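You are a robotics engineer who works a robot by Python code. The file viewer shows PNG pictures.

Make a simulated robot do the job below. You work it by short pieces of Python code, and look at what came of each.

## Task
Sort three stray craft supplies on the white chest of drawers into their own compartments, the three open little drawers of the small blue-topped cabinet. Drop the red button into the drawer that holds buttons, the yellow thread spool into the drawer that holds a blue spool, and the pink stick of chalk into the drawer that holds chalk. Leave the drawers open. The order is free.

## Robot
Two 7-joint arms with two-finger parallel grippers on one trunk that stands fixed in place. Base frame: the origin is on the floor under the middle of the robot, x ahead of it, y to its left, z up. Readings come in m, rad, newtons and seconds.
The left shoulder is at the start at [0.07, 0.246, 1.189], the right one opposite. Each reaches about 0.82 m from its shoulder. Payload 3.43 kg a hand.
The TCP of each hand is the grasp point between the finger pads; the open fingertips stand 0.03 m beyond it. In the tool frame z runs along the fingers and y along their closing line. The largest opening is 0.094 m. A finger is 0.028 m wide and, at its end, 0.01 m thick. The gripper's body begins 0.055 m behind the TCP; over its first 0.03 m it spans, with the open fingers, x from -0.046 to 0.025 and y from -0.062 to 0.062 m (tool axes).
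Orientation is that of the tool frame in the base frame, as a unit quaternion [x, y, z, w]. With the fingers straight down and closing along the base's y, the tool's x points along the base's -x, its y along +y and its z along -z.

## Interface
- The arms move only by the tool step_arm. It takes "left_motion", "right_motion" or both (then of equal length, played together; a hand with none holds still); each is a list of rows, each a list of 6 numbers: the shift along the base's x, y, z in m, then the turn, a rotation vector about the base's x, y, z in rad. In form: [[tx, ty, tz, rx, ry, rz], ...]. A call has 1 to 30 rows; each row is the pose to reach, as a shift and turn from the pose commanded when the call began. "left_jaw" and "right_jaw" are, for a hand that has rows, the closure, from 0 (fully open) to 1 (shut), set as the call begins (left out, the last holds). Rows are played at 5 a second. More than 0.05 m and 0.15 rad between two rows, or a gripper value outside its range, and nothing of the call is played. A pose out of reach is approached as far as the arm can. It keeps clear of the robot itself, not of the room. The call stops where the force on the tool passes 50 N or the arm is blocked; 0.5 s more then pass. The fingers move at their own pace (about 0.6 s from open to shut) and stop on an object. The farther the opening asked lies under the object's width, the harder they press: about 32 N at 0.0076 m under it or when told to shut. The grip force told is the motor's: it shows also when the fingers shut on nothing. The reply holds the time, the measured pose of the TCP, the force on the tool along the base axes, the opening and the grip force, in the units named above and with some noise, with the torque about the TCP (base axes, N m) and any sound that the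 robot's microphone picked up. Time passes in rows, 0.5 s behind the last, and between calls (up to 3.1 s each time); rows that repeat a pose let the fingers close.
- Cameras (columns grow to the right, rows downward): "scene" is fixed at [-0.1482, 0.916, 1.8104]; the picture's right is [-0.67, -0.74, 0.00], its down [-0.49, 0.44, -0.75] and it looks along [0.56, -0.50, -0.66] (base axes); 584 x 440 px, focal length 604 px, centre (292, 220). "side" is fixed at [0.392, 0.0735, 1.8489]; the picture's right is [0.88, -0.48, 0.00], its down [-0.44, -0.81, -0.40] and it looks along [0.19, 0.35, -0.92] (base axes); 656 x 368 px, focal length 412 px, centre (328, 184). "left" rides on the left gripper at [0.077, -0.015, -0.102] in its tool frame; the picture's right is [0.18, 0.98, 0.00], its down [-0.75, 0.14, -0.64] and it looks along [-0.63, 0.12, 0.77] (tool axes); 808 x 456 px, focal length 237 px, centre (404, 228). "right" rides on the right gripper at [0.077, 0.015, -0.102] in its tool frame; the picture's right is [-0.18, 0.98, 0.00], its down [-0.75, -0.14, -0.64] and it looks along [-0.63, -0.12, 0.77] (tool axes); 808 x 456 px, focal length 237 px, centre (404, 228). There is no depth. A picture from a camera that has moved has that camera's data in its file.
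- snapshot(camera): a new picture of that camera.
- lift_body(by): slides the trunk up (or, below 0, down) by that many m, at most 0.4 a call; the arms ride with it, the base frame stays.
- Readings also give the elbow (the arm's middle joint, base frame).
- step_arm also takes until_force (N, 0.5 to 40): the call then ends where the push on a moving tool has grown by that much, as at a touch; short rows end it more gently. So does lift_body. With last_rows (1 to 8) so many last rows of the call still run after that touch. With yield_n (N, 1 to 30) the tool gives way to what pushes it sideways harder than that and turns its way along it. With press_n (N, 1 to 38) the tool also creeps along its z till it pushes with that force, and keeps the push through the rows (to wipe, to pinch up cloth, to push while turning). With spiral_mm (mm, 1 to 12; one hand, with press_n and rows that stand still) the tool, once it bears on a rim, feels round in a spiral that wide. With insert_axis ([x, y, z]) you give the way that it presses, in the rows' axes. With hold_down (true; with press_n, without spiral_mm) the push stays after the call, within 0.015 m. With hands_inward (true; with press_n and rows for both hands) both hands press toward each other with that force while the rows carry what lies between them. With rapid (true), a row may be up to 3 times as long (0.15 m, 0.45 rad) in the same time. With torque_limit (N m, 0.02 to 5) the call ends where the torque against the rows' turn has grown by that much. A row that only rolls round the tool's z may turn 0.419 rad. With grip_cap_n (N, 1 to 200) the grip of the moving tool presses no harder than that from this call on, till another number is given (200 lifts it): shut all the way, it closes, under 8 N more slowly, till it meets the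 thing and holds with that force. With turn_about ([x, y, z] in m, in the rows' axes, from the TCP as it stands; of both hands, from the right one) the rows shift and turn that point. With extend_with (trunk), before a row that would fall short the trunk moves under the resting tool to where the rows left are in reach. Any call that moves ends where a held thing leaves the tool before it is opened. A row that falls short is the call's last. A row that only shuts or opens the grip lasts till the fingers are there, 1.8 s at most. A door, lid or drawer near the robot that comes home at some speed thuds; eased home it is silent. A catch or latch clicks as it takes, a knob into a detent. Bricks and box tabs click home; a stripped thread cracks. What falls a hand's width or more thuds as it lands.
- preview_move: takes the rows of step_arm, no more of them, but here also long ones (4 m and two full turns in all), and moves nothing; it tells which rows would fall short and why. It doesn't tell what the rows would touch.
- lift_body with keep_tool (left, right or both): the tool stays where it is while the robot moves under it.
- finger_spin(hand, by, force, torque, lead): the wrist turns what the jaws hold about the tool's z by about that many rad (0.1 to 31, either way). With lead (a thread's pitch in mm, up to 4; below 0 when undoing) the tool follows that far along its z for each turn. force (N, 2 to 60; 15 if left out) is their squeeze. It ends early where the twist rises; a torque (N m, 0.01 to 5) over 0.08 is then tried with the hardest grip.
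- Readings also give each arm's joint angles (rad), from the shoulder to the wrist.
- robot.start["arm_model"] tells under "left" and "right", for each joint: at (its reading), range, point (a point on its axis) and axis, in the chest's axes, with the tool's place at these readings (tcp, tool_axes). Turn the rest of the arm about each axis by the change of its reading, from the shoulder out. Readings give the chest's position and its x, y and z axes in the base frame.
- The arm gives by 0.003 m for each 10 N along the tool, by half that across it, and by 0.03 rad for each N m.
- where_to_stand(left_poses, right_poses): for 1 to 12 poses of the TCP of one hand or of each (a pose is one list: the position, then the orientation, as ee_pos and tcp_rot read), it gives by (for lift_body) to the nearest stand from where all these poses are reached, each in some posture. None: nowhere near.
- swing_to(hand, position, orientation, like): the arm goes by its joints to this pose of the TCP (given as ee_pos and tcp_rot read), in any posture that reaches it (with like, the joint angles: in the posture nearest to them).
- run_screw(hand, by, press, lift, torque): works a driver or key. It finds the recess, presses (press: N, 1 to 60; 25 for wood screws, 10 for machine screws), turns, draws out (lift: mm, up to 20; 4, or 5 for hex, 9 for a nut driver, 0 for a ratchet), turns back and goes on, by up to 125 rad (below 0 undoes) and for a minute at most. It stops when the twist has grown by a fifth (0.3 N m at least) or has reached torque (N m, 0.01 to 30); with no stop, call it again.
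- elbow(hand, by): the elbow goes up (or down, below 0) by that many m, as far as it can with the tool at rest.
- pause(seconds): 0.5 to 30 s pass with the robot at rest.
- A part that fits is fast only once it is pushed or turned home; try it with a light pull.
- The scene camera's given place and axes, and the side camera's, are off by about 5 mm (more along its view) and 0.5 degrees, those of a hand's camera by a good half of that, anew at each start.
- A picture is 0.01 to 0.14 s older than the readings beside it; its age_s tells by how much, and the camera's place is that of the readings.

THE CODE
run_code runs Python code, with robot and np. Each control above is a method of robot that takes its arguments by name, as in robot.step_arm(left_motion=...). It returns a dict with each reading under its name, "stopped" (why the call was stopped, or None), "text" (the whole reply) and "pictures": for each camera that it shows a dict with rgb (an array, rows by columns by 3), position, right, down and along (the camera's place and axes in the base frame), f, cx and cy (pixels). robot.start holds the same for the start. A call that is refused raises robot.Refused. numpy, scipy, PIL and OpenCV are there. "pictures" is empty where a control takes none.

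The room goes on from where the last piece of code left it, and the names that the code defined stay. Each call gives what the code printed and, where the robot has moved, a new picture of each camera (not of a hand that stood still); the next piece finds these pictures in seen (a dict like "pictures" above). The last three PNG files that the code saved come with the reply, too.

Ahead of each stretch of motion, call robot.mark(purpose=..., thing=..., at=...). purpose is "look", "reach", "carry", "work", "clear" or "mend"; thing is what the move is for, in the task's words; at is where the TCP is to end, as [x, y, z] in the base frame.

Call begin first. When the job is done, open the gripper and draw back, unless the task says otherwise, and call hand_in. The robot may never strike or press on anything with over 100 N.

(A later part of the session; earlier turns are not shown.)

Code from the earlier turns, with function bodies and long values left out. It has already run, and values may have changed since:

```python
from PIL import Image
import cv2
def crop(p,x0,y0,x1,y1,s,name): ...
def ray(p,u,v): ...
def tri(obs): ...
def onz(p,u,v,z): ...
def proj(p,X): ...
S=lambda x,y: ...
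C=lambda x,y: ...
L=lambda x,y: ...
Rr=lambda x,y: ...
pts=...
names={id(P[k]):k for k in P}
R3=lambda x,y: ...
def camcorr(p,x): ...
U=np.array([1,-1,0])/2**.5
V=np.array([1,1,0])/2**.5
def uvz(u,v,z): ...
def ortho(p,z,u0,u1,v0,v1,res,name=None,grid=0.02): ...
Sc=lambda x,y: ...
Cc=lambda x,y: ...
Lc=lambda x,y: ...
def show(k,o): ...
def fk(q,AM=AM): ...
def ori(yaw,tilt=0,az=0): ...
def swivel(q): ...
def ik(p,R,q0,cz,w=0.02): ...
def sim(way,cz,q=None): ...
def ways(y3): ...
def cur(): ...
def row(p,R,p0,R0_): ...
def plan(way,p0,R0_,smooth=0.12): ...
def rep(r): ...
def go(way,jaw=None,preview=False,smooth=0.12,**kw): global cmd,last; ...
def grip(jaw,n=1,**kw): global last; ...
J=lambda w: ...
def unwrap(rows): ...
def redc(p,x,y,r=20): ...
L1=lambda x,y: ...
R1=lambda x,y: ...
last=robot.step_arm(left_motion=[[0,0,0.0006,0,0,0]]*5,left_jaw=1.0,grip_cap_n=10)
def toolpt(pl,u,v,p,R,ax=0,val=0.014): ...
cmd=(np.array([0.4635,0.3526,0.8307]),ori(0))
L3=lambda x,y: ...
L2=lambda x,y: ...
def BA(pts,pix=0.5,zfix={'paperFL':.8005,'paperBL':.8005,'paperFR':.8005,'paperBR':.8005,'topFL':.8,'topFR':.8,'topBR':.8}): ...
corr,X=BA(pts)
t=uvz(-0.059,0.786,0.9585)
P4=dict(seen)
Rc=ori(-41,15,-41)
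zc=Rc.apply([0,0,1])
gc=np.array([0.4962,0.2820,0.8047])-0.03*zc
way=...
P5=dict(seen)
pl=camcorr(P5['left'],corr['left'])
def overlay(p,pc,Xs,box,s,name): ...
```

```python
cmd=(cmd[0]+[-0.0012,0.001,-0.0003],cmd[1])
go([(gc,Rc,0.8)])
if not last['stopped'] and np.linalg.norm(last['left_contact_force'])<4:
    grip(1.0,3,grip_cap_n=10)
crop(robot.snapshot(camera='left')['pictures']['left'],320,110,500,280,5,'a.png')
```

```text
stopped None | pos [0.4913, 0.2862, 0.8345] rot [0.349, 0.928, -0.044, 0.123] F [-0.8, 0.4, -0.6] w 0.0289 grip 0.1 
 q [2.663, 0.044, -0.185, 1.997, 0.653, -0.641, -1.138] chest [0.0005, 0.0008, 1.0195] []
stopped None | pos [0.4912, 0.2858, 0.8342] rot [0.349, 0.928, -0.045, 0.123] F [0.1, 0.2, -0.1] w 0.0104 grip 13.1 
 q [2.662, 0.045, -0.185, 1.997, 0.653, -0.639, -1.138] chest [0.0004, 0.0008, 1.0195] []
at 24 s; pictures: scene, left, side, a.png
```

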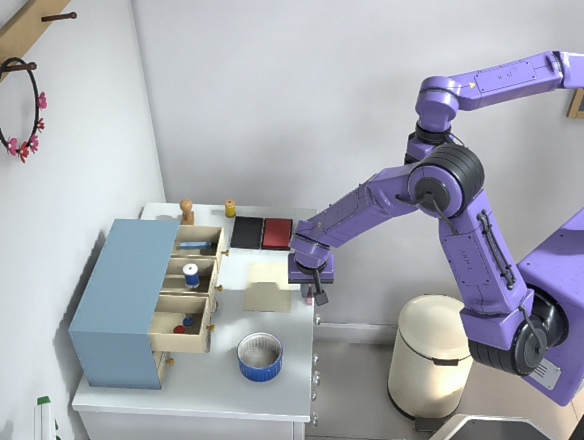

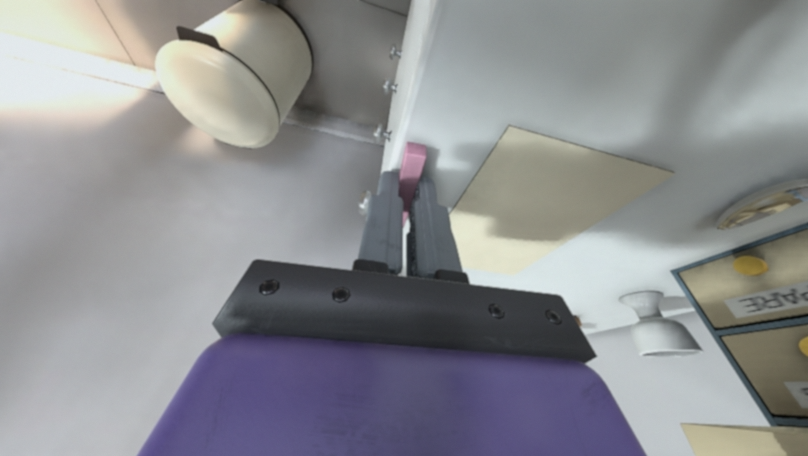

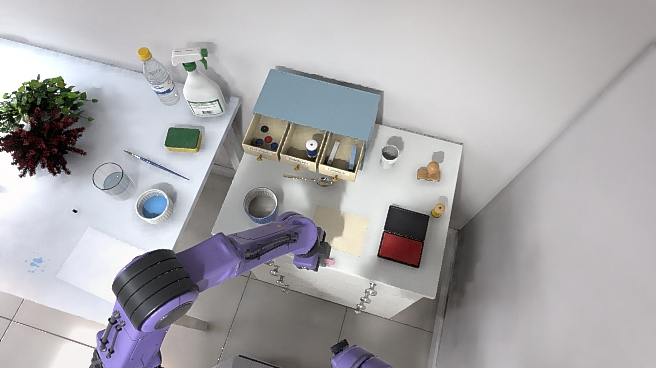

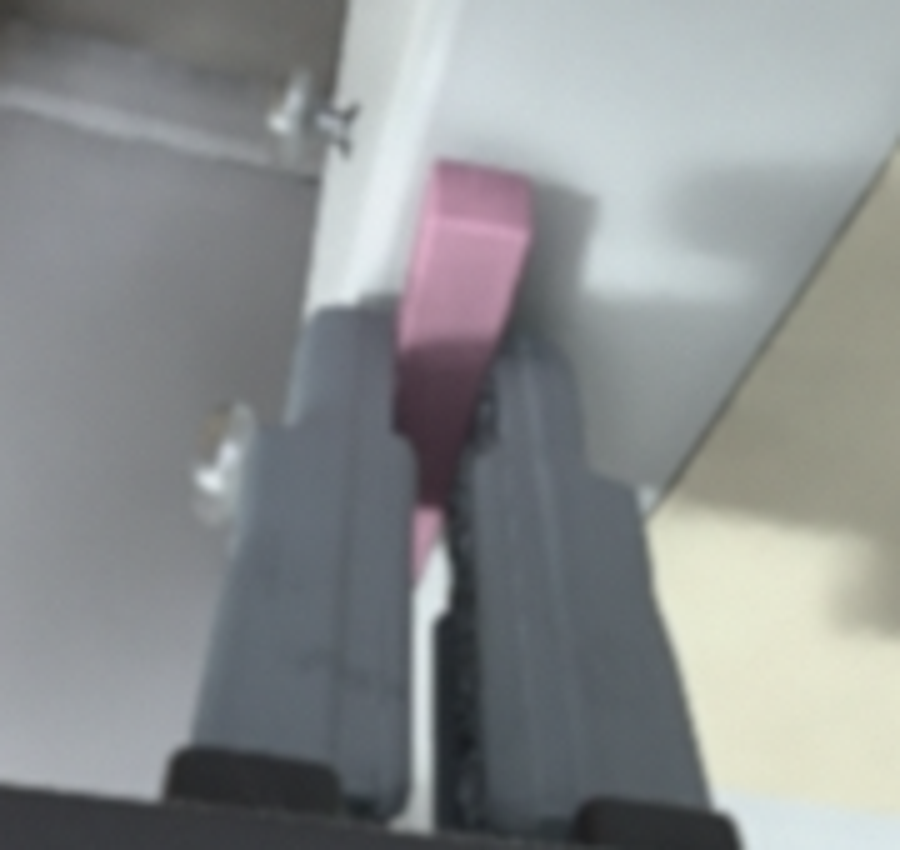

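```python
P6=dict(seen)
for k in P6: names[id(P6[k])]=k
Rd=ori(45,15,45);zd=Rd.apply([0,0,1])
h3=uvz(0.135,0.780,0.992)-0.03*zd
robot.mark(purpose="carry",thing="pink stick of chalk",at=list(map(float,uvz(0.135,0.781,0.934)-0.03*zd)))
way=[(gc+[0.003,0.003,0.05],Rc,0.5),(uvz(0.14,0.635,1.025),ori(15,15,15),1.4),(h3,Rd,1.0)]
for p,R in plan(way,*cmd): print(round(p@U,3),round(p@V,3),round(p[2],3),end=' | ')
go(way,preview=True)
go(way);
```

```text
0.144 0.551 0.844 | 0.144 0.552 0.863 | 0.144 0.556 0.882 | 0.143 0.565 0.902 | 0.143 0.575 0.921 | 0.142 0.586 0.94 | 0.142 0.598 0.96 | 0.141 0.609 0.98 | 0.141 0.62 0.999 | 0.14 0.633 1.016 | 0.139 0.654 1.024 | 0.138 0.679 1.024 | 0.137 0.706 1.023 | 0.136 0.732 1.022 | 0.136 0.758 1.021 | 0.135 0.772 1.021 | 16 every row is in reach
stopped None | pos [0.6419, 0.4493, 1.0202] rot [-0.38, 0.916, 0.052, 0.121] F [-0.1, 0.0, -1.3] w 0.0104 grip 13.8 
 q [2.278, 0.01, -0.661, 0.862, 0.845, -1.527, 0.752] chest [0.0004, 0.0008, 1.0197] []
at 28 s; pictures: scene, left, side
```

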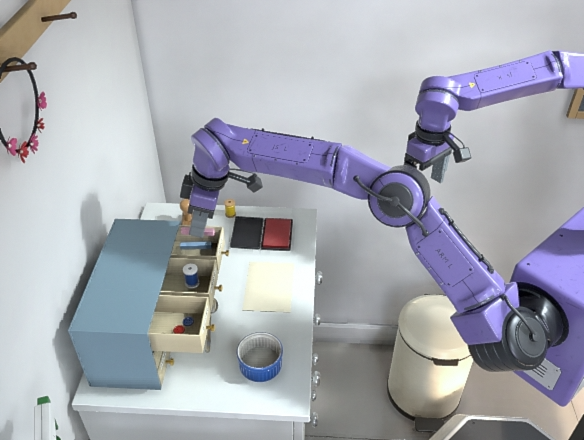

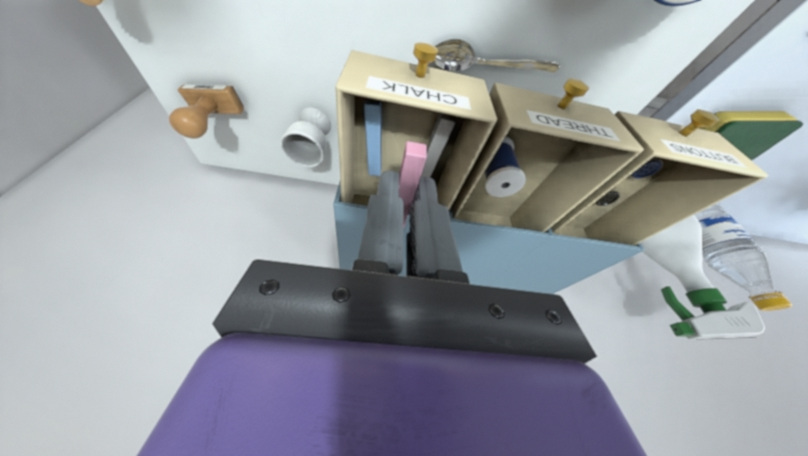

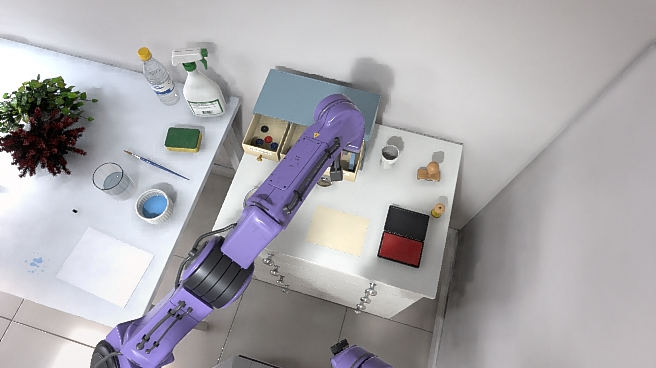

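```python
P7=dict(seen)
for k in P7: names[id(P7[k])]=k
pl=camcorr(P7['left'],corr['left'])
crop(P7['left'],320,30,680,260,4,'a.png')
ortho(pl,0.967,-0.03,0.21,0.70,0.87,0.0002,'b.png',grid=0.01);
ortho(pl,0.931,-0.03,0.21,0.70,0.87,0.0002,'c.png',grid=0.01);
p,R=cur();tip=p+0.03*R.apply([0,0,1]);print('tip',tip@U,tip@V,tip[2])
for x,y in[(430,215),(528,230)]:
    a=onz(pl,320+x/5,110+y/5,tip[2]+0.005);print(a@U,a@V)
```

```text
tip 0.13608125880201458 0.7794242965320894 0.9912398670664797
0.14017019584116025 0.7464310300254343
0.12990429026849656 0.746115995646558
at 28 s; pictures: a.png, b.png, c.png
```

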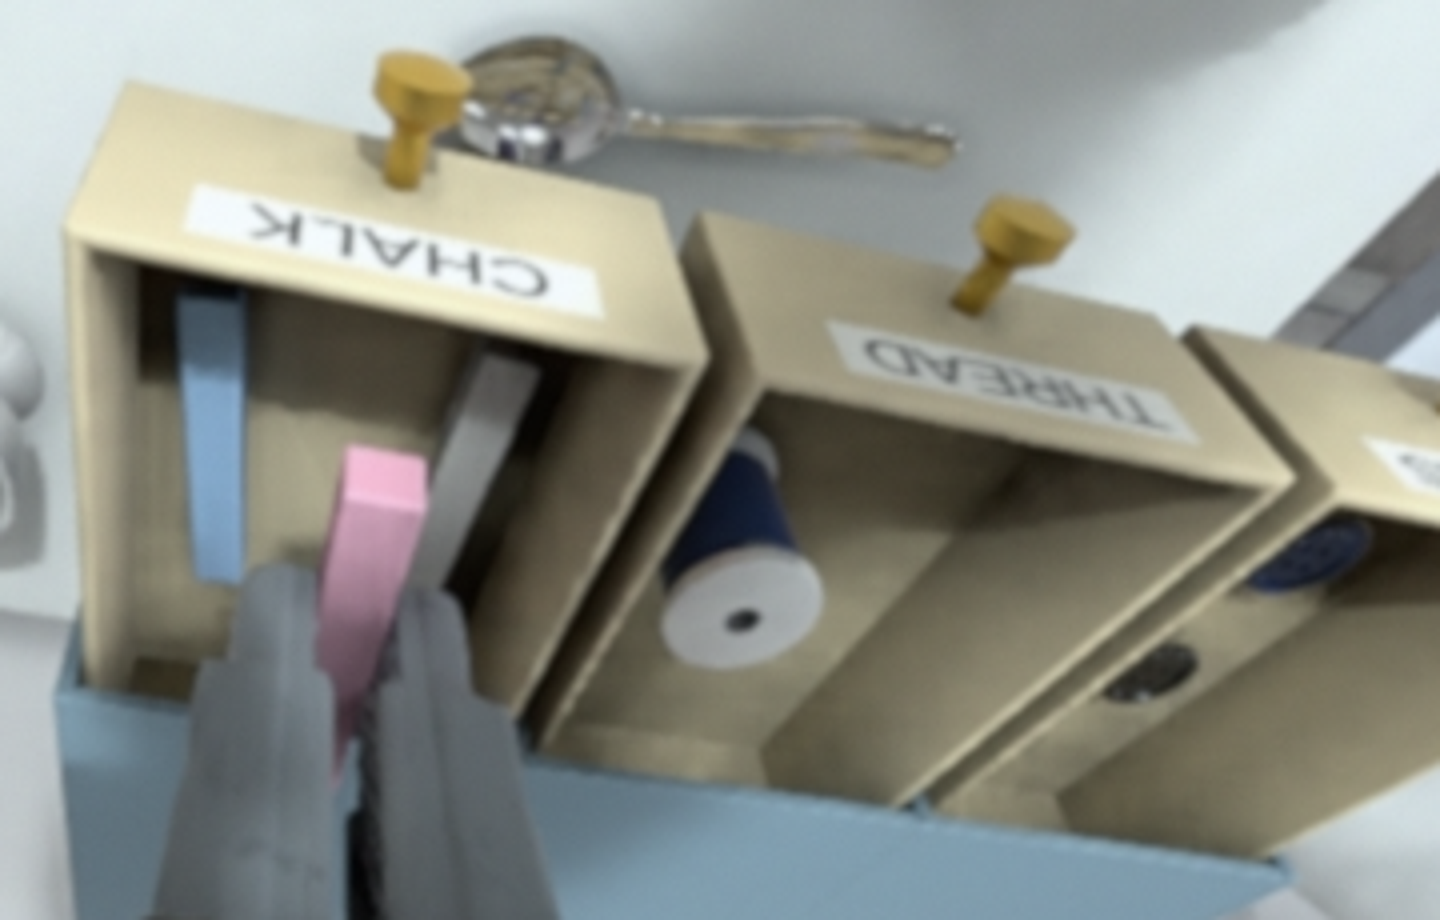

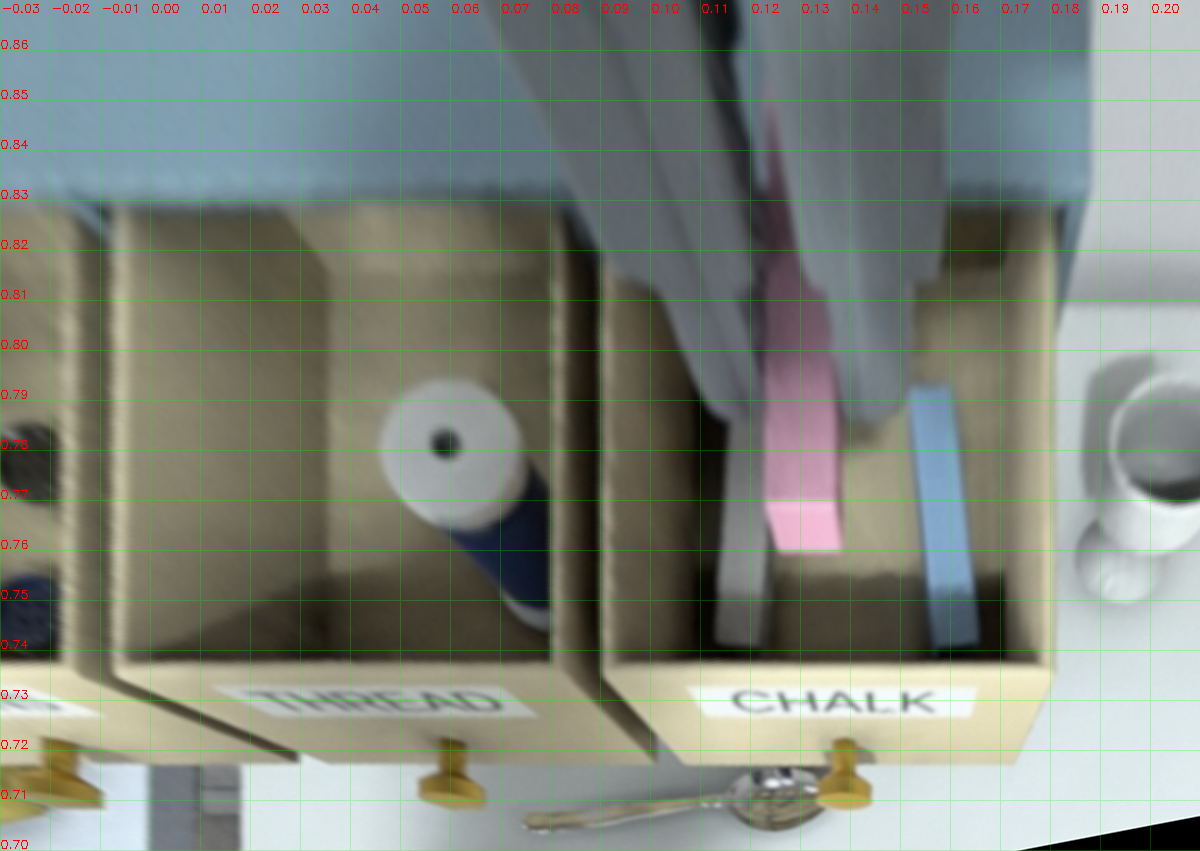

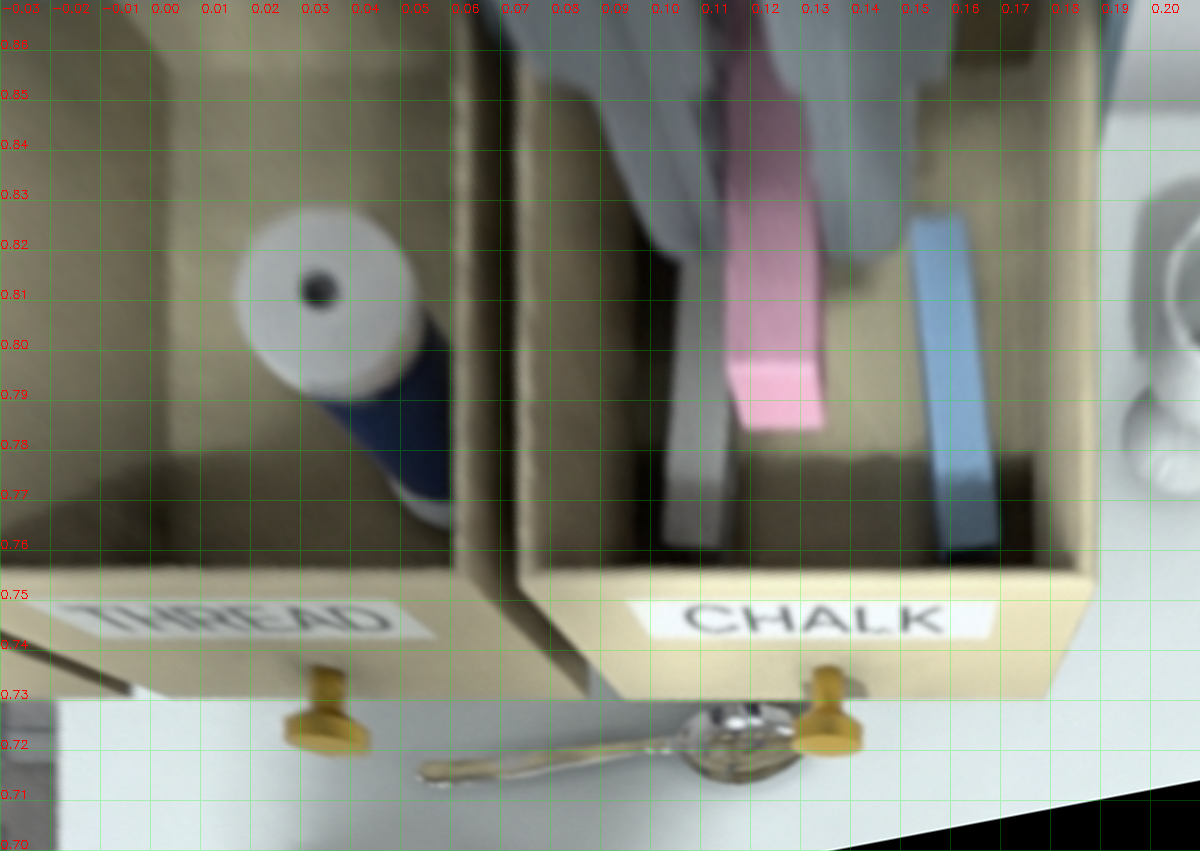

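```python
t3=uvz(0.135,0.783,0.933)-0.03*zd
go([(uvz(0.135,0.7815,0.965)-0.03*zd,Rd,0.5),(t3,Rd,0.7)])
if not last['stopped'] and np.linalg.norm(last['left_contact_force'])<3:
    robot.mark(purpose="clear",thing="pink stick of chalk",at=list(map(float,h3)))
    grip(J(0.0165),2)
```

```text
stopped None | pos [0.6445, 0.4514, 0.9611] rot [-0.379, 0.916, 0.053, 0.12] F [0.0, -0.6, -0.1] w 0.0104 grip 13.6 
 q [2.222, -0.024, -0.677, 0.977, 0.853, -1.354, 0.651] chest [0.0005, 0.0009, 1.02] []
stopped None | pos [0.6446, 0.4515, 0.9607] rot [-0.379, 0.916, 0.053, 0.12] F [-0.2, -0.9, -0.3] w 0.0163 grip 0.1 
 q [2.22, -0.024, -0.677, 0.977, 0.853, -1.354, 0.649] chest [0.0005, 0.0008, 1.02] []
at 31 s; pictures: scene, left, side
```

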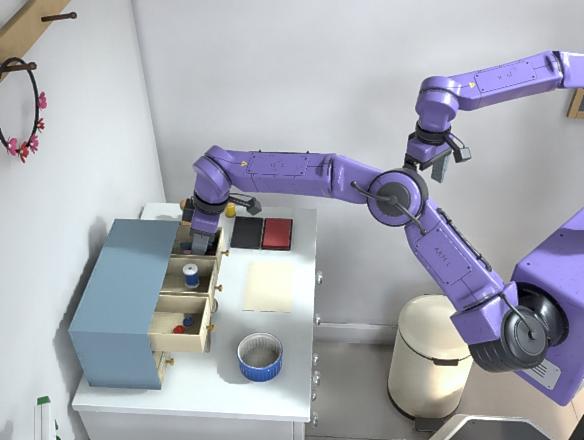

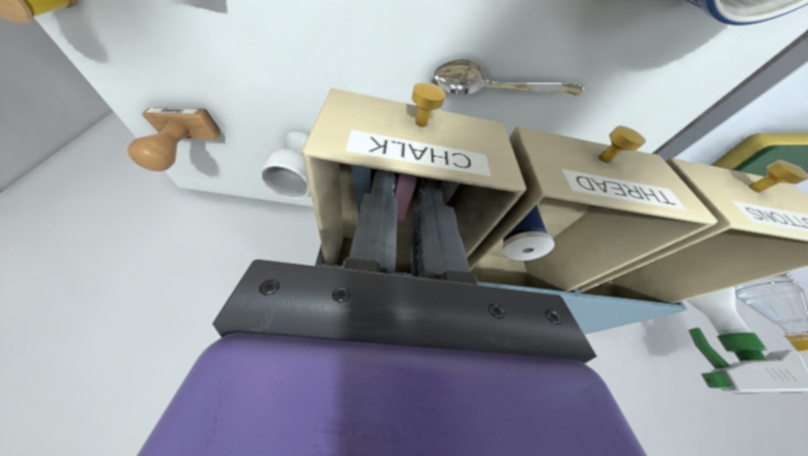

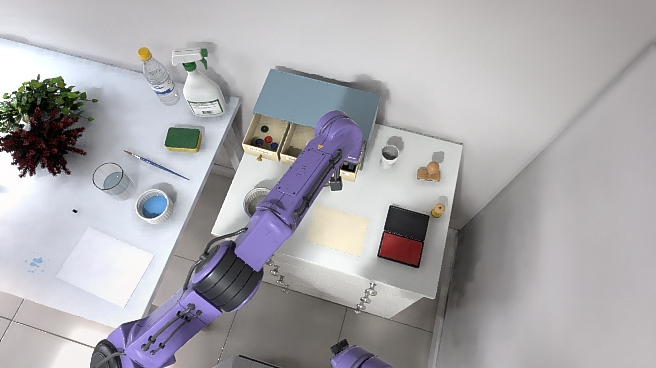

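```python
P8=dict(seen)
for k in P8: names[id(P8[k])]=k
Rs=ori(180,50,0);zs_=Rs.apply([0,0,1])
corner=np.array([-0.014,0,0.03])   # lowest finger corner, tool axes
gs=np.array([0.8239,0.2476,0.830])-Rs.apply(corner);print(gs,Rs.apply([1,0,0]))
Rp=ori(225,50,45)
ps=uvz(0.027,0.760,0.958)-Rp.apply(corner)
up3=uvz(0.135,0.778,0.995)-0.03*zd
chk=[(up3,Rd),(uvz(0.22,0.69,1.01),ori(100,28,20)),(gs-0.09*zs_+[0,0,0.02],ori(170,47,2)),(gs-0.04*zs_+[0,0,0.008],Rs),(gs,Rs),(gs+[-0.01,0,0.05],Rs),(uvz(0.22,0.68,1.05),ori(200,50,20)),(ps+[0,0,0.065],Rp),(ps,Rp)]
print(robot.preview_move(left_motion=unwrap([row(p,R,*cmd) for p,R in chk]))['text'])
sim([(str(i),p,R) for i,(p,R) in enumerate(chk)],1.02,last['left_joint angles'])
```

```text
[0.80991769 0.2476     0.86000825] [ 6.42787610e-01 -1.22464680e-16  7.66044443e-01]
left hand would fall short: row 7, 8, 9 (row 7: the arm would meet the robot's body; short by 0.03 m and 0.052 rad; another posture of the arm reaches the last pose; with extend_with the robot looks for a place from which the rows are in reach)
0        [ 2.28  0.   -0.68  0.86  0.87 -1.54  0.75] err 0.000 step 0.02 min6 1.37 sw -30 
1        [ 2.44 -0.41 -0.68  1.39  1.1  -1.07  1.45] err 0.000 step 0.07 min6 1.07 sw -42 LIM
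2        [ 2.23 -0.44 -0.58  1.29  1.48 -0.57  2.31] err 0.000 step 0.08 min6 0.57 sw -41 LIM
3        [ 2.05 -0.35 -0.57  1.1   1.53 -0.47  2.41] err 0.000 step 0.02 min6 0.47 sw -38 
4        [ 1.85 -0.29 -0.68  0.83  1.43 -0.49  2.61] err 0.000 step 0.03 min6 0.47 sw -42 
5        [ 1.98 -0.32 -0.67  0.93  1.43 -0.55  2.62] err 0.000 step 0.01 min6 0.49 sw -42 
6        [ 2.57 -0.63 -0.7   1.7   1.44 -0.67  2.75] err 0.000 step 0.11 min6 0.53 sw -50 LIM
7        [ 2.48 -0.47 -0.99  1.8   1.31 -0.62  2.86] err 0.000 step 0.03 min6 0.62 sw -49 LIM
8        [ 2.46 -0.42 -0.86  1.89  1.45 -0.42  2.61] err 0.000 step 0.03 min6 0.42 sw -44 LIM
at 31 s; pictures: scene, side
```

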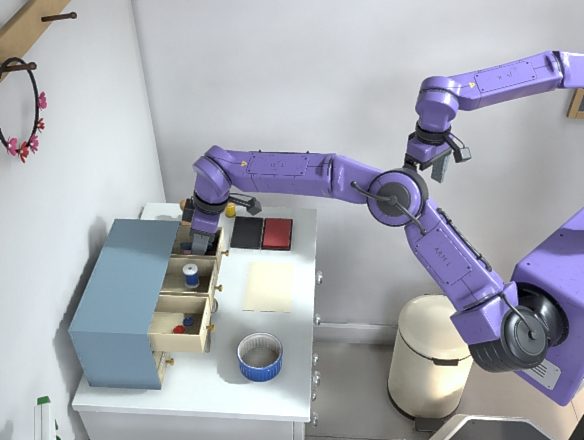

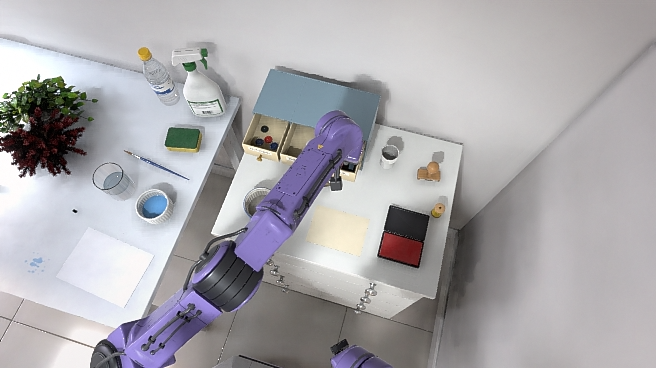

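```python
for a in [(uvz(0.22,0.69,1.01),ori(100,28,20)),(uvz(0.24,0.72,1.02),ori(105,30,20))]:
  for mid in [(uvz(0.24,0.75,1.04),ori(190,50,10)),(uvz(0.24,0.75,1.04),ori(195,50,15)),(uvz(0.24,0.72,1.04),ori(185,50,5))]:
    chk=[(up3,Rd),a,(gs-0.09*zs_+[0,0,0.02],ori(170,47,2)),(gs-0.04*zs_+[0,0,0.008],Rs),(gs,Rs),(gs+[-0.01,0,0.05],Rs),mid,(ps+[0,0,0.065],Rp),(ps,Rp)]
    print(robot.preview_move(left_motion=unwrap([row(p,R,*cmd) for p,R in chk]))['text'])
```

```text
left hand would fall short: row 8 (row 8: the arm would meet the robot's body; short by 0.03 m and 0.087 rad; another posture of the arm reaches the last pose; with extend_with the robot looks for a place from which the rows are in reach)
left hand would fall short: row 8 (row 8: the arm would meet the robot's body; short by 0.063 m and 0.175 rad; another posture of the arm reaches the last pose; with extend_with the robot looks for a place from which the rows are in reach)
left hand would fall short: row 8 (row 8: the arm would meet the robot's body; short by 0.022 m and 0.07 rad; another posture of the arm reaches the last pose; with extend_with the robot looks for a place from which the rows are in reach)
left hand would fall short: row 8 (row 8: the arm would meet the robot's body; short by 0.032 m and 0.087 rad; another posture of the arm reaches the last pose; with extend_with the robot looks for a place from which the rows are in reach)
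left hand would fall short: row 8 (row 8: the arm would meet the robot's body; short by 0.053 m and 0.157 rad; another posture of the arm reaches the last pose; with extend_with the robot looks for a place from which the rows are in reach)
left hand would fall short: row 8 (row 8: the arm would meet the robot's body; short by 0.023 m and 0.07 rad; another posture of the arm reaches the last pose; with extend_with the robot looks for a place from which the rows are in reach)
at 31 s; pictures: scene, side
```

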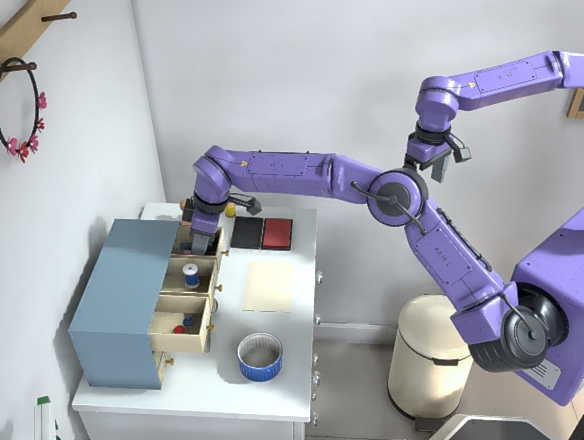

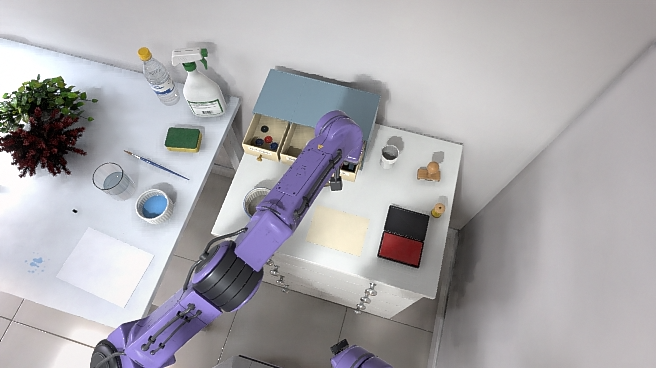

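```python
tail=[(gs-0.04*zs_+[0,0,0.008],Rs),(gs,Rs),(gs+[-0.01,0,0.05],Rs)]
heads={'A':[(up3,Rd),(uvz(0.24,0.72,1.02),ori(105,30,20)),(gs-0.09*zs_+[0,0,0.02],ori(170,47,2))],
'tiltfirst':[(up3,Rd),(uvz(0.26,0.73,1.01),ori(60,48,10)),(gs-0.08*zs_+[0,0,0.03],ori(165,52,0))],
'tiltfirst2':[(up3,Rd),(uvz(0.26,0.73,1.01),ori(40,55,5)),(gs-0.08*zs_+[0,0,0.03],ori(165,55,0))],
'other':[(up3,Rd),(uvz(0.26,0.72,1.02),ori(-60,30,15)),(gs-0.08*zs_+[0,0,0.03],ori(-165,48,0))]}
mids={'even':[(uvz(0.24,0.75,1.04),ori(195,50,15))],'late':[(uvz(0.24,0.75,1.04),ori(180,50,0)),(uvz(0.09,0.755,1.055),ori(198,50,18))]}
for h in heads:
  for m in mids:
    chk=heads[h]+tail+mids[m]+[(ps+[0,0,0.06],Rp),(ps,Rp)]
    print(h,m,robot.preview_move(left_motion=unwrap([row(p,R,*cmd) for p,R in chk]))['text'])
```

```text
A even left hand would fall short: row 8 (row 8: the arm would meet the robot's body; short by 0.045 m and 0.105 rad; another posture of the arm reaches the last pose; with extend_with the robot looks for a place from which the rows are in reach)
A late left hand would fall short: row 9 (row 9: the arm would meet the robot's body; short by 0.014 m and 0.105 rad; another posture of the arm reaches the last pose; with extend_with the robot looks for a place from which the rows are in reach)
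tiltfirst even left hand would fall short: row 8 (row 8: the arm would meet the robot's body; short by 0.046 m and 0.105 rad; another posture of the arm reaches the last pose; with extend_with the robot looks for a place from which the rows are in reach)
tiltfirst late left hand would fall short: row 9 (row 9: the arm would meet the robot's body; short by 0.006 m and 0.052 rad; another posture of the arm reaches the last pose; with extend_with the robot looks for a place from which the rows are in reach)
tiltfirst2 even left hand would fall short: row 8 (row 8: the arm would meet the robot's body; short by 0.042 m and 0.105 rad; another posture of the arm reaches the last pose; with extend_with the robot looks for a place from which the rows are in reach)
tiltfirst2 late left hand would fall short: row 9 (row 9: the arm would meet the robot's body; short by 0.007 m and 0.052 rad; another posture of the arm reaches the last pose; with extend_with the robot looks for a place from which the rows are in reach)
other even every row is in reach
other late every row is in reach
at 31 s; pictures: scene, side
```

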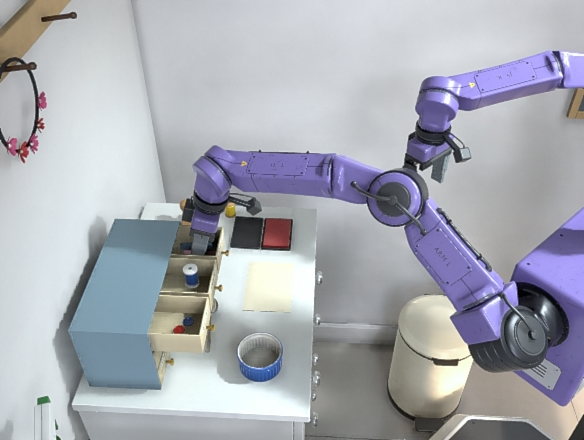

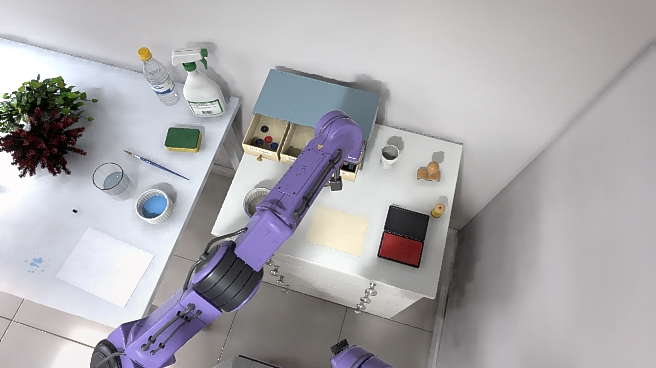

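```python
hov=gs-0.045*zs_+[0,0,0.008]
w1=[(up3+[0,0,0.006],Rd,0.7),(uvz(0.24,0.725,1.025),ori(-50,28,18),2.5)]
w2=[(gs-0.085*zs_+[0,0,0.03],ori(-162,47,1),3.0),(hov,Rs,0.8)]
pp=plan(w1,*cmd);pp2=plan(w2,w1[-1][0],w1[-1][1])
for seq,c in((pp,cmd),(pp2,(w1[-1][0],w1[-1][1]))):
    rr=np.array([[0]*6]+[row(p,R,*c) for p,R in seq]);d=np.diff(rr,axis=0);print(len(seq),np.linalg.norm(d[:,:3],axis=1).max(),np.linalg.norm(d[:,3:],axis=1).max())
chk=pp[3::3]+[pp[-1]]+pp2[2::3]+[(hov,Rs)]+tail[1:]+mids['even']+[(ps+[0,0,0.06],Rp),(ps,Rp)]
tx=robot.preview_move(left_motion=unwrap([row(p,R,*cmd) for p,R in chk]))['text'];print(tx)
if tx.startswith('every'):
    go(w1)
    if not last['stopped']:
        robot.mark(purpose="reach",thing="yellow thread spool",at=list(map(float,gs)))
        go(w2,jaw=J(0.052))
```

```text
17 0.019227739226859258 0.13179628845286714
20 0.01415068681956955 0.12815797467556841
every row is in reach
stopped None | pos [0.6835, 0.3429, 1.0251] rot [0.409, 0.879, 0.167, 0.178] F [0.6, 0.0, -0.3] w 0.0163 grip 0.2 
 q [2.45, -0.117, -0.391, 1.133, 0.611, -1.051, -0.887] chest [0.0005, 0.0008, 1.0195] []
stopped None | pos [0.7776, 0.2461, 0.8974] rot [0.906, -0.001, 0.424, 0.001] F [-0.5, -0.5, -0.8] w 0.052 grip 0.0 
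 q [2.168, 0.096, 0.138, 1.121, -0.494, -0.234, -2.67] chest [-0.0001, -0.0002, 1.0182] []
at 40 s; pictures: scene, left, side
```

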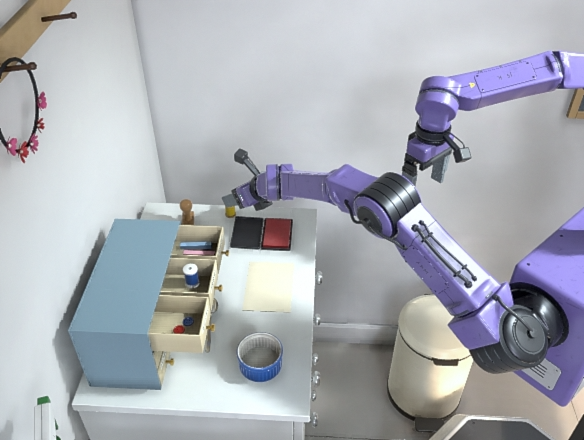

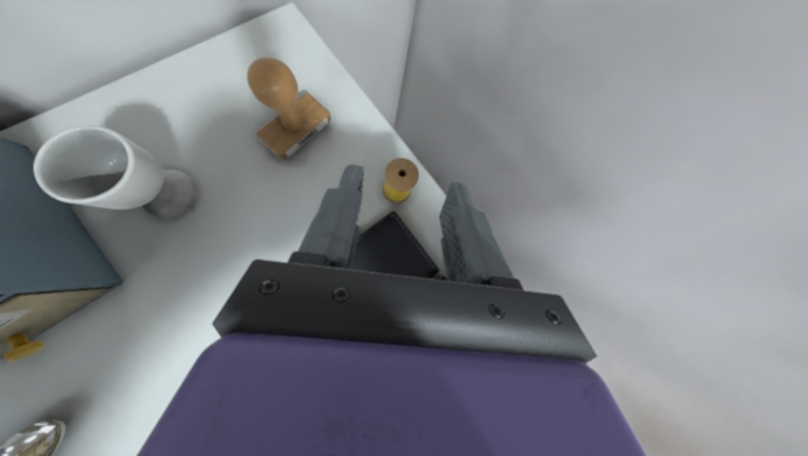

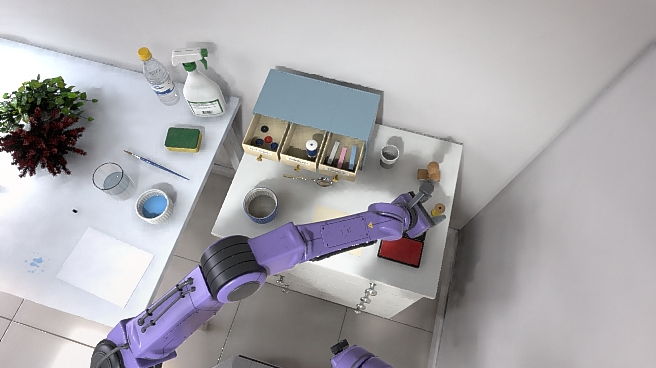

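```python
P9=dict(seen)
for k in P9: names[id(P9[k])]=k
pl=camcorr(P9['left'],corr['left'])
overlay(P9['left'],pl,[X['yspooltop'],np.r_[X['yspooltop'][:2],0.8]],(340,135,480,245),8,'a.png')
overlay(P8['left'],camcorr(P8['left'],corr['left']),[X['yspooltop'],np.r_[X['yspooltop'][:2],0.8],X['stamp'],X['topBR']],(0,0,240,200),5,'b.png')
print(cmd[0],cur()[0],(cmd[1]*cur()[1].inv()).as_rotvec(),P9['left']['position']-cur()[1].apply([.077,-.015,-.102]))
```

```text
[0.77544569 0.2476     0.89693369] [0.7776 0.2461 0.8974] [0.00096708 0.00276387 0.00265704] [0.77604588 0.24520309 0.89694443]
at 40 s; pictures: a.png, b.png
```

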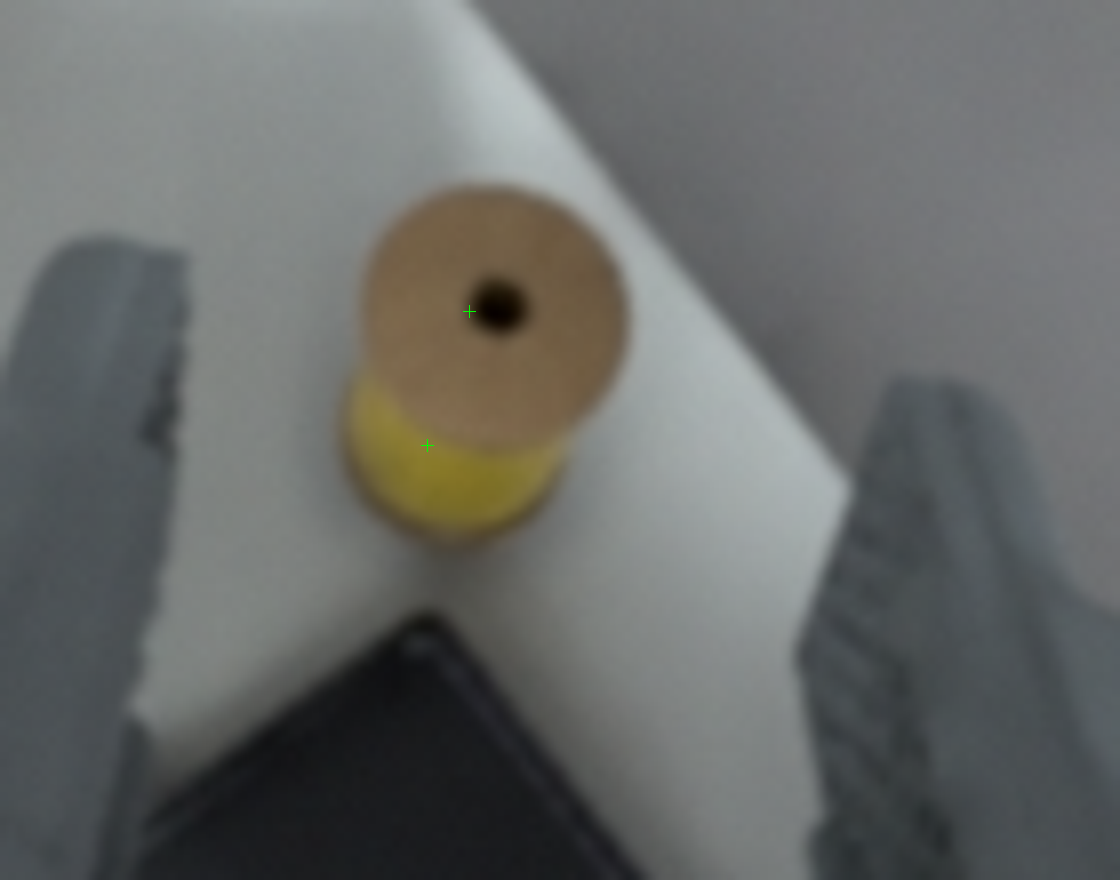

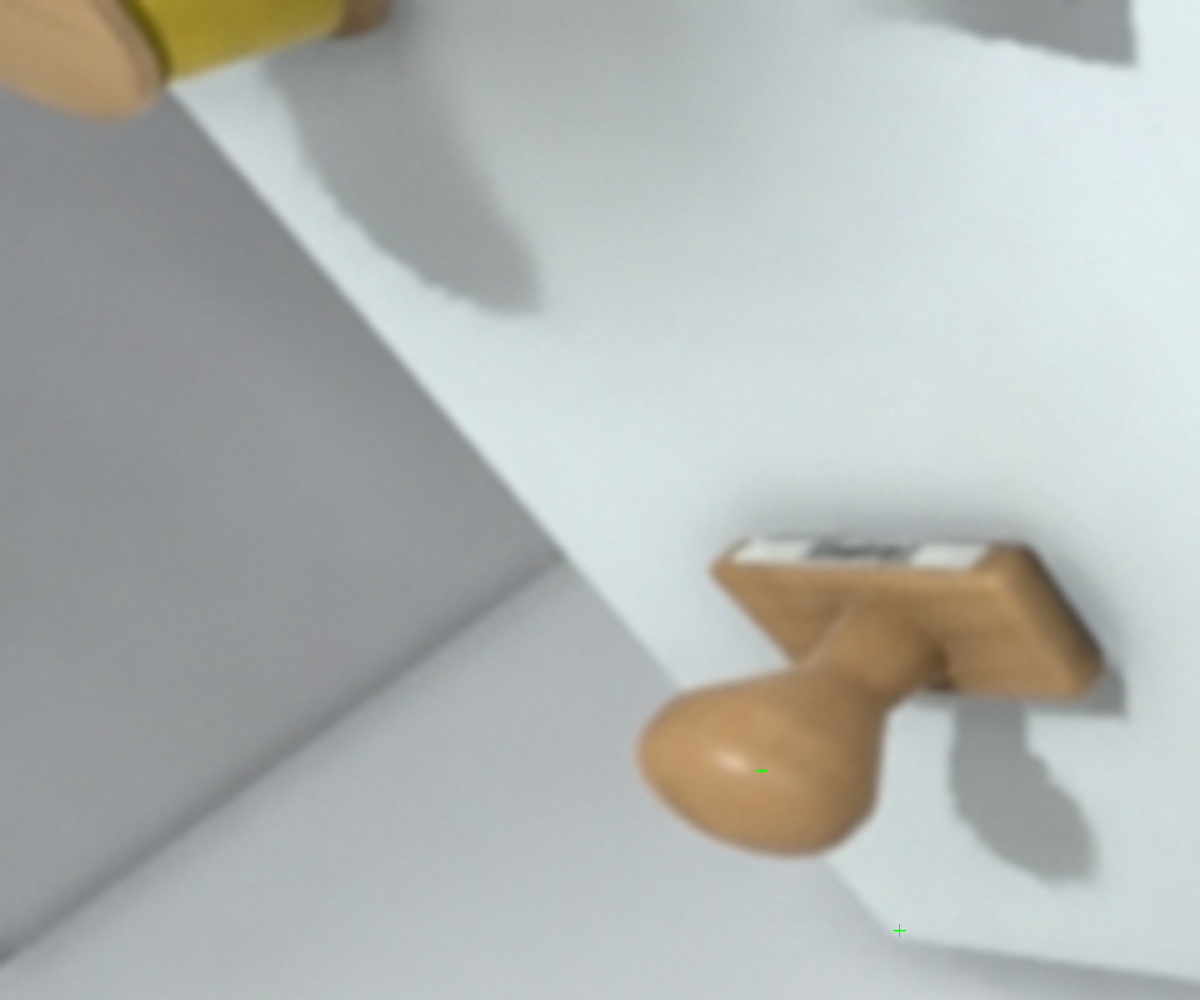

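```python
L9=lambda x,y:(P9['left'],340+x/8,135+y/8)
pts['yspooltop']+=[L9(498,307)]
pts['topBR']+=[(P9['left'],292.5,2.5),(P8['left'],178.5,187.5)]
pts['stamp']+=[(P9['left'],272,81),(P8['left'],151,153.5)]
corr,X=BA(pts)
print(corr['left'],X['yspooltop'],X['bluespooltop']@U,X['bluespooltop']@V,X['bluespooltop'][2],X['bb1'],X['bb2'])
pl=camcorr(P9['left'],corr['left'])
for z in (0.840,0.843,0.846):
    print(z,onz(pl,*L9(498,307)[1:],z),np.linalg.norm(onz(pl,*L9(361,300)[1:],z)-onz(pl,*L9(631,325)[1:],z)))
print('base',onz(pl,*L9(452,440)[1:],0.802),np.linalg.norm(onz(pl,*L9(341,425)[1:],.802)-onz(pl,*L9(567,460)[1:],.802)))
```

```text
rms 0.4352676416079152
[-0.00044233 -0.00038967  0.00065681 -0.00024462  0.00122549  0.00116223] [0.82451481 0.24589647 0.84249283] 0.05851054075795212 0.7815497537377871 0.9640843564160636 [0.51813154 0.5734593  0.92381287] [0.4899867  0.6017678  0.92270592]
0.84 [0.82555645 0.24550576 0.84      ] 0.027661785585004952
0.843 [0.82426177 0.24575979 0.843     ] 0.02720269576580232
0.846 [0.82296709 0.24601383 0.846     ] 0.026743605946599677
base [0.8241196  0.24580605 0.802     ] 0.027680263467157077
at 40 s; pictures: none, as the robot has not moved
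```

```python
cmd=(np.array([0.7766,0.2457,0.897]),Rs)
gs=np.array([0.8250,0.2458,0.829])-Rs.apply(corner)
go([(gs,Rs,0.9)])
if not last['stopped'] and np.linalg.norm(last['left_contact_force'])<3:
    grip(1.0,3,grip_cap_n=10)
crop(robot.snapshot(camera='left')['pictures']['left'],320,130,500,280,6,'a.png')
print(gs)
```

```text
stopped None | pos [0.8093, 0.2462, 0.8587] rot [0.906, -0.001, 0.423, 0.0] F [0.9, 0.3, -0.2] w 0.052 grip 0.0 
 q [1.939, 0.108, 0.23, 0.826, -0.485, -0.321, -2.719] chest [-0.0001, -0.0002, 1.0182] []
stopped None | pos [0.8111, 0.2465, 0.8593] rot [0.906, -0.001, 0.423, 0.0] F [0.0, -0.3, 0.1] w 0.0271 grip 8.6 
 q [1.934, 0.11, 0.237, 0.817, -0.485, -0.33, -2.723] chest [0.0, -0.0002, 1.0182] []
[0.81101769 0.2458     0.85900825]
at 44 s; pictures: scene, left, side, a.png
```

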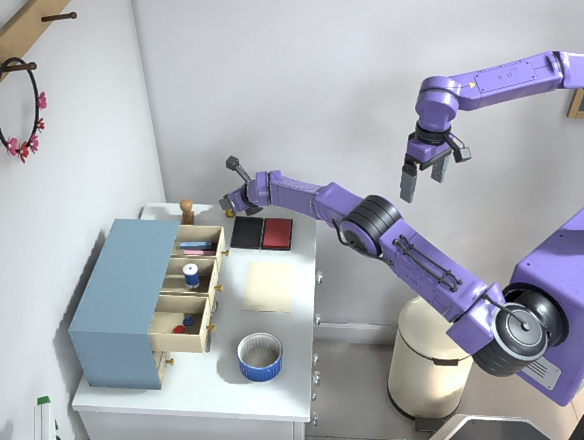

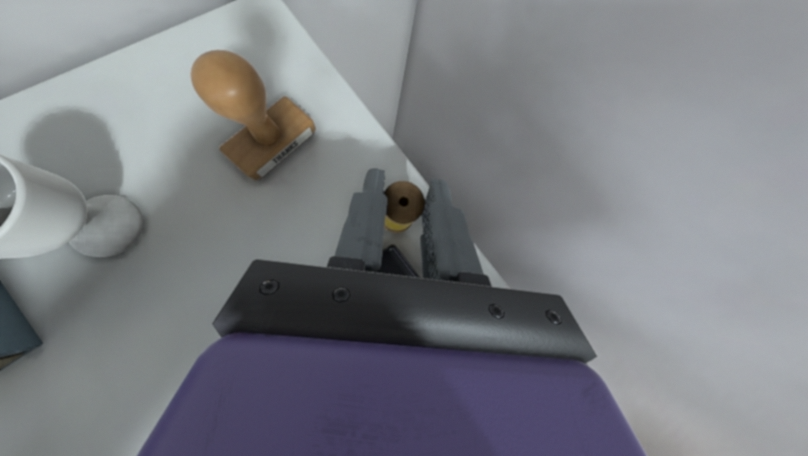

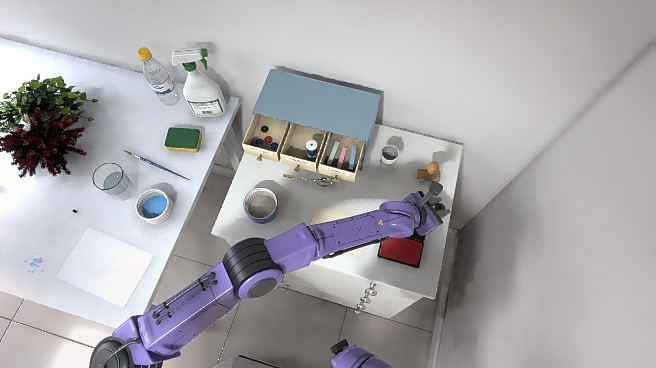

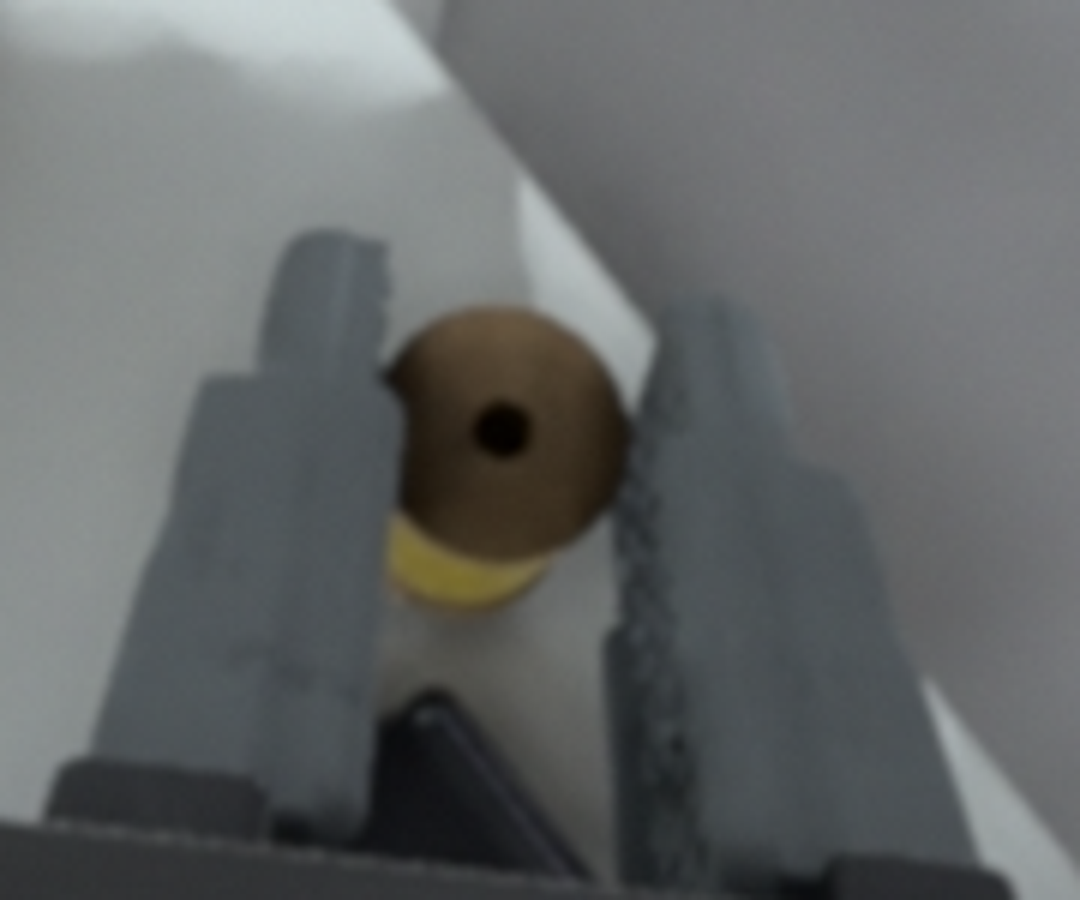

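```python
P10=dict(seen)
ps=uvz(0.027,0.761,0.957)-Rp.apply(corner)
robot.mark(purpose="carry",thing="yellow thread spool",at=list(map(float,ps)))
way=[(gs+[-0.008,0.002,0.05],Rs,0.55),(uvz(0.255,0.74,1.056),ori(193,50,13),1.2),(ps+[0,0,0.063],Rp,1.5)]
pp=plan(way,*cmd)
for p,R in pp: print(round(p@U,3),round(p@V,3),round(p[2],3),end=' | ')
tx=robot.preview_move(left_motion=[row(p,R,*cmd) for p,R in pp+[(ps,Rp)]])['text'];print(tx)
if tx.startswith('every'): go(way)
```

```text
0.398 0.746 0.869 | 0.396 0.745 0.885 | 0.391 0.744 0.903 | 0.378 0.743 0.924 | 0.357 0.742 0.947 | 0.335 0.742 0.97 | 0.313 0.741 0.994 | 0.292 0.741 1.017 | 0.27 0.74 1.039 | 0.244 0.74 1.053 | 0.215 0.741 1.055 | 0.187 0.742 1.054 | 0.158 0.743 1.053 | 0.129 0.744 1.053 | 0.098 0.745 1.052 | 0.07 0.746 1.051 | 0.043 0.747 1.05 | 0.027 0.747 1.05 | every row is in reach
stopped None | pos [0.5467, 0.5093, 1.0498] rot [0.837, 0.345, 0.393, -0.16] F [-0.7, -0.5, -0.7] w 0.0271 grip 9.1 
 q [2.883, -0.017, -0.475, 1.81, -0.426, -0.368, -2.238] chest [0.0004, 0.0003, 1.0193] []
at 49 s; pictures: scene, left, side
```

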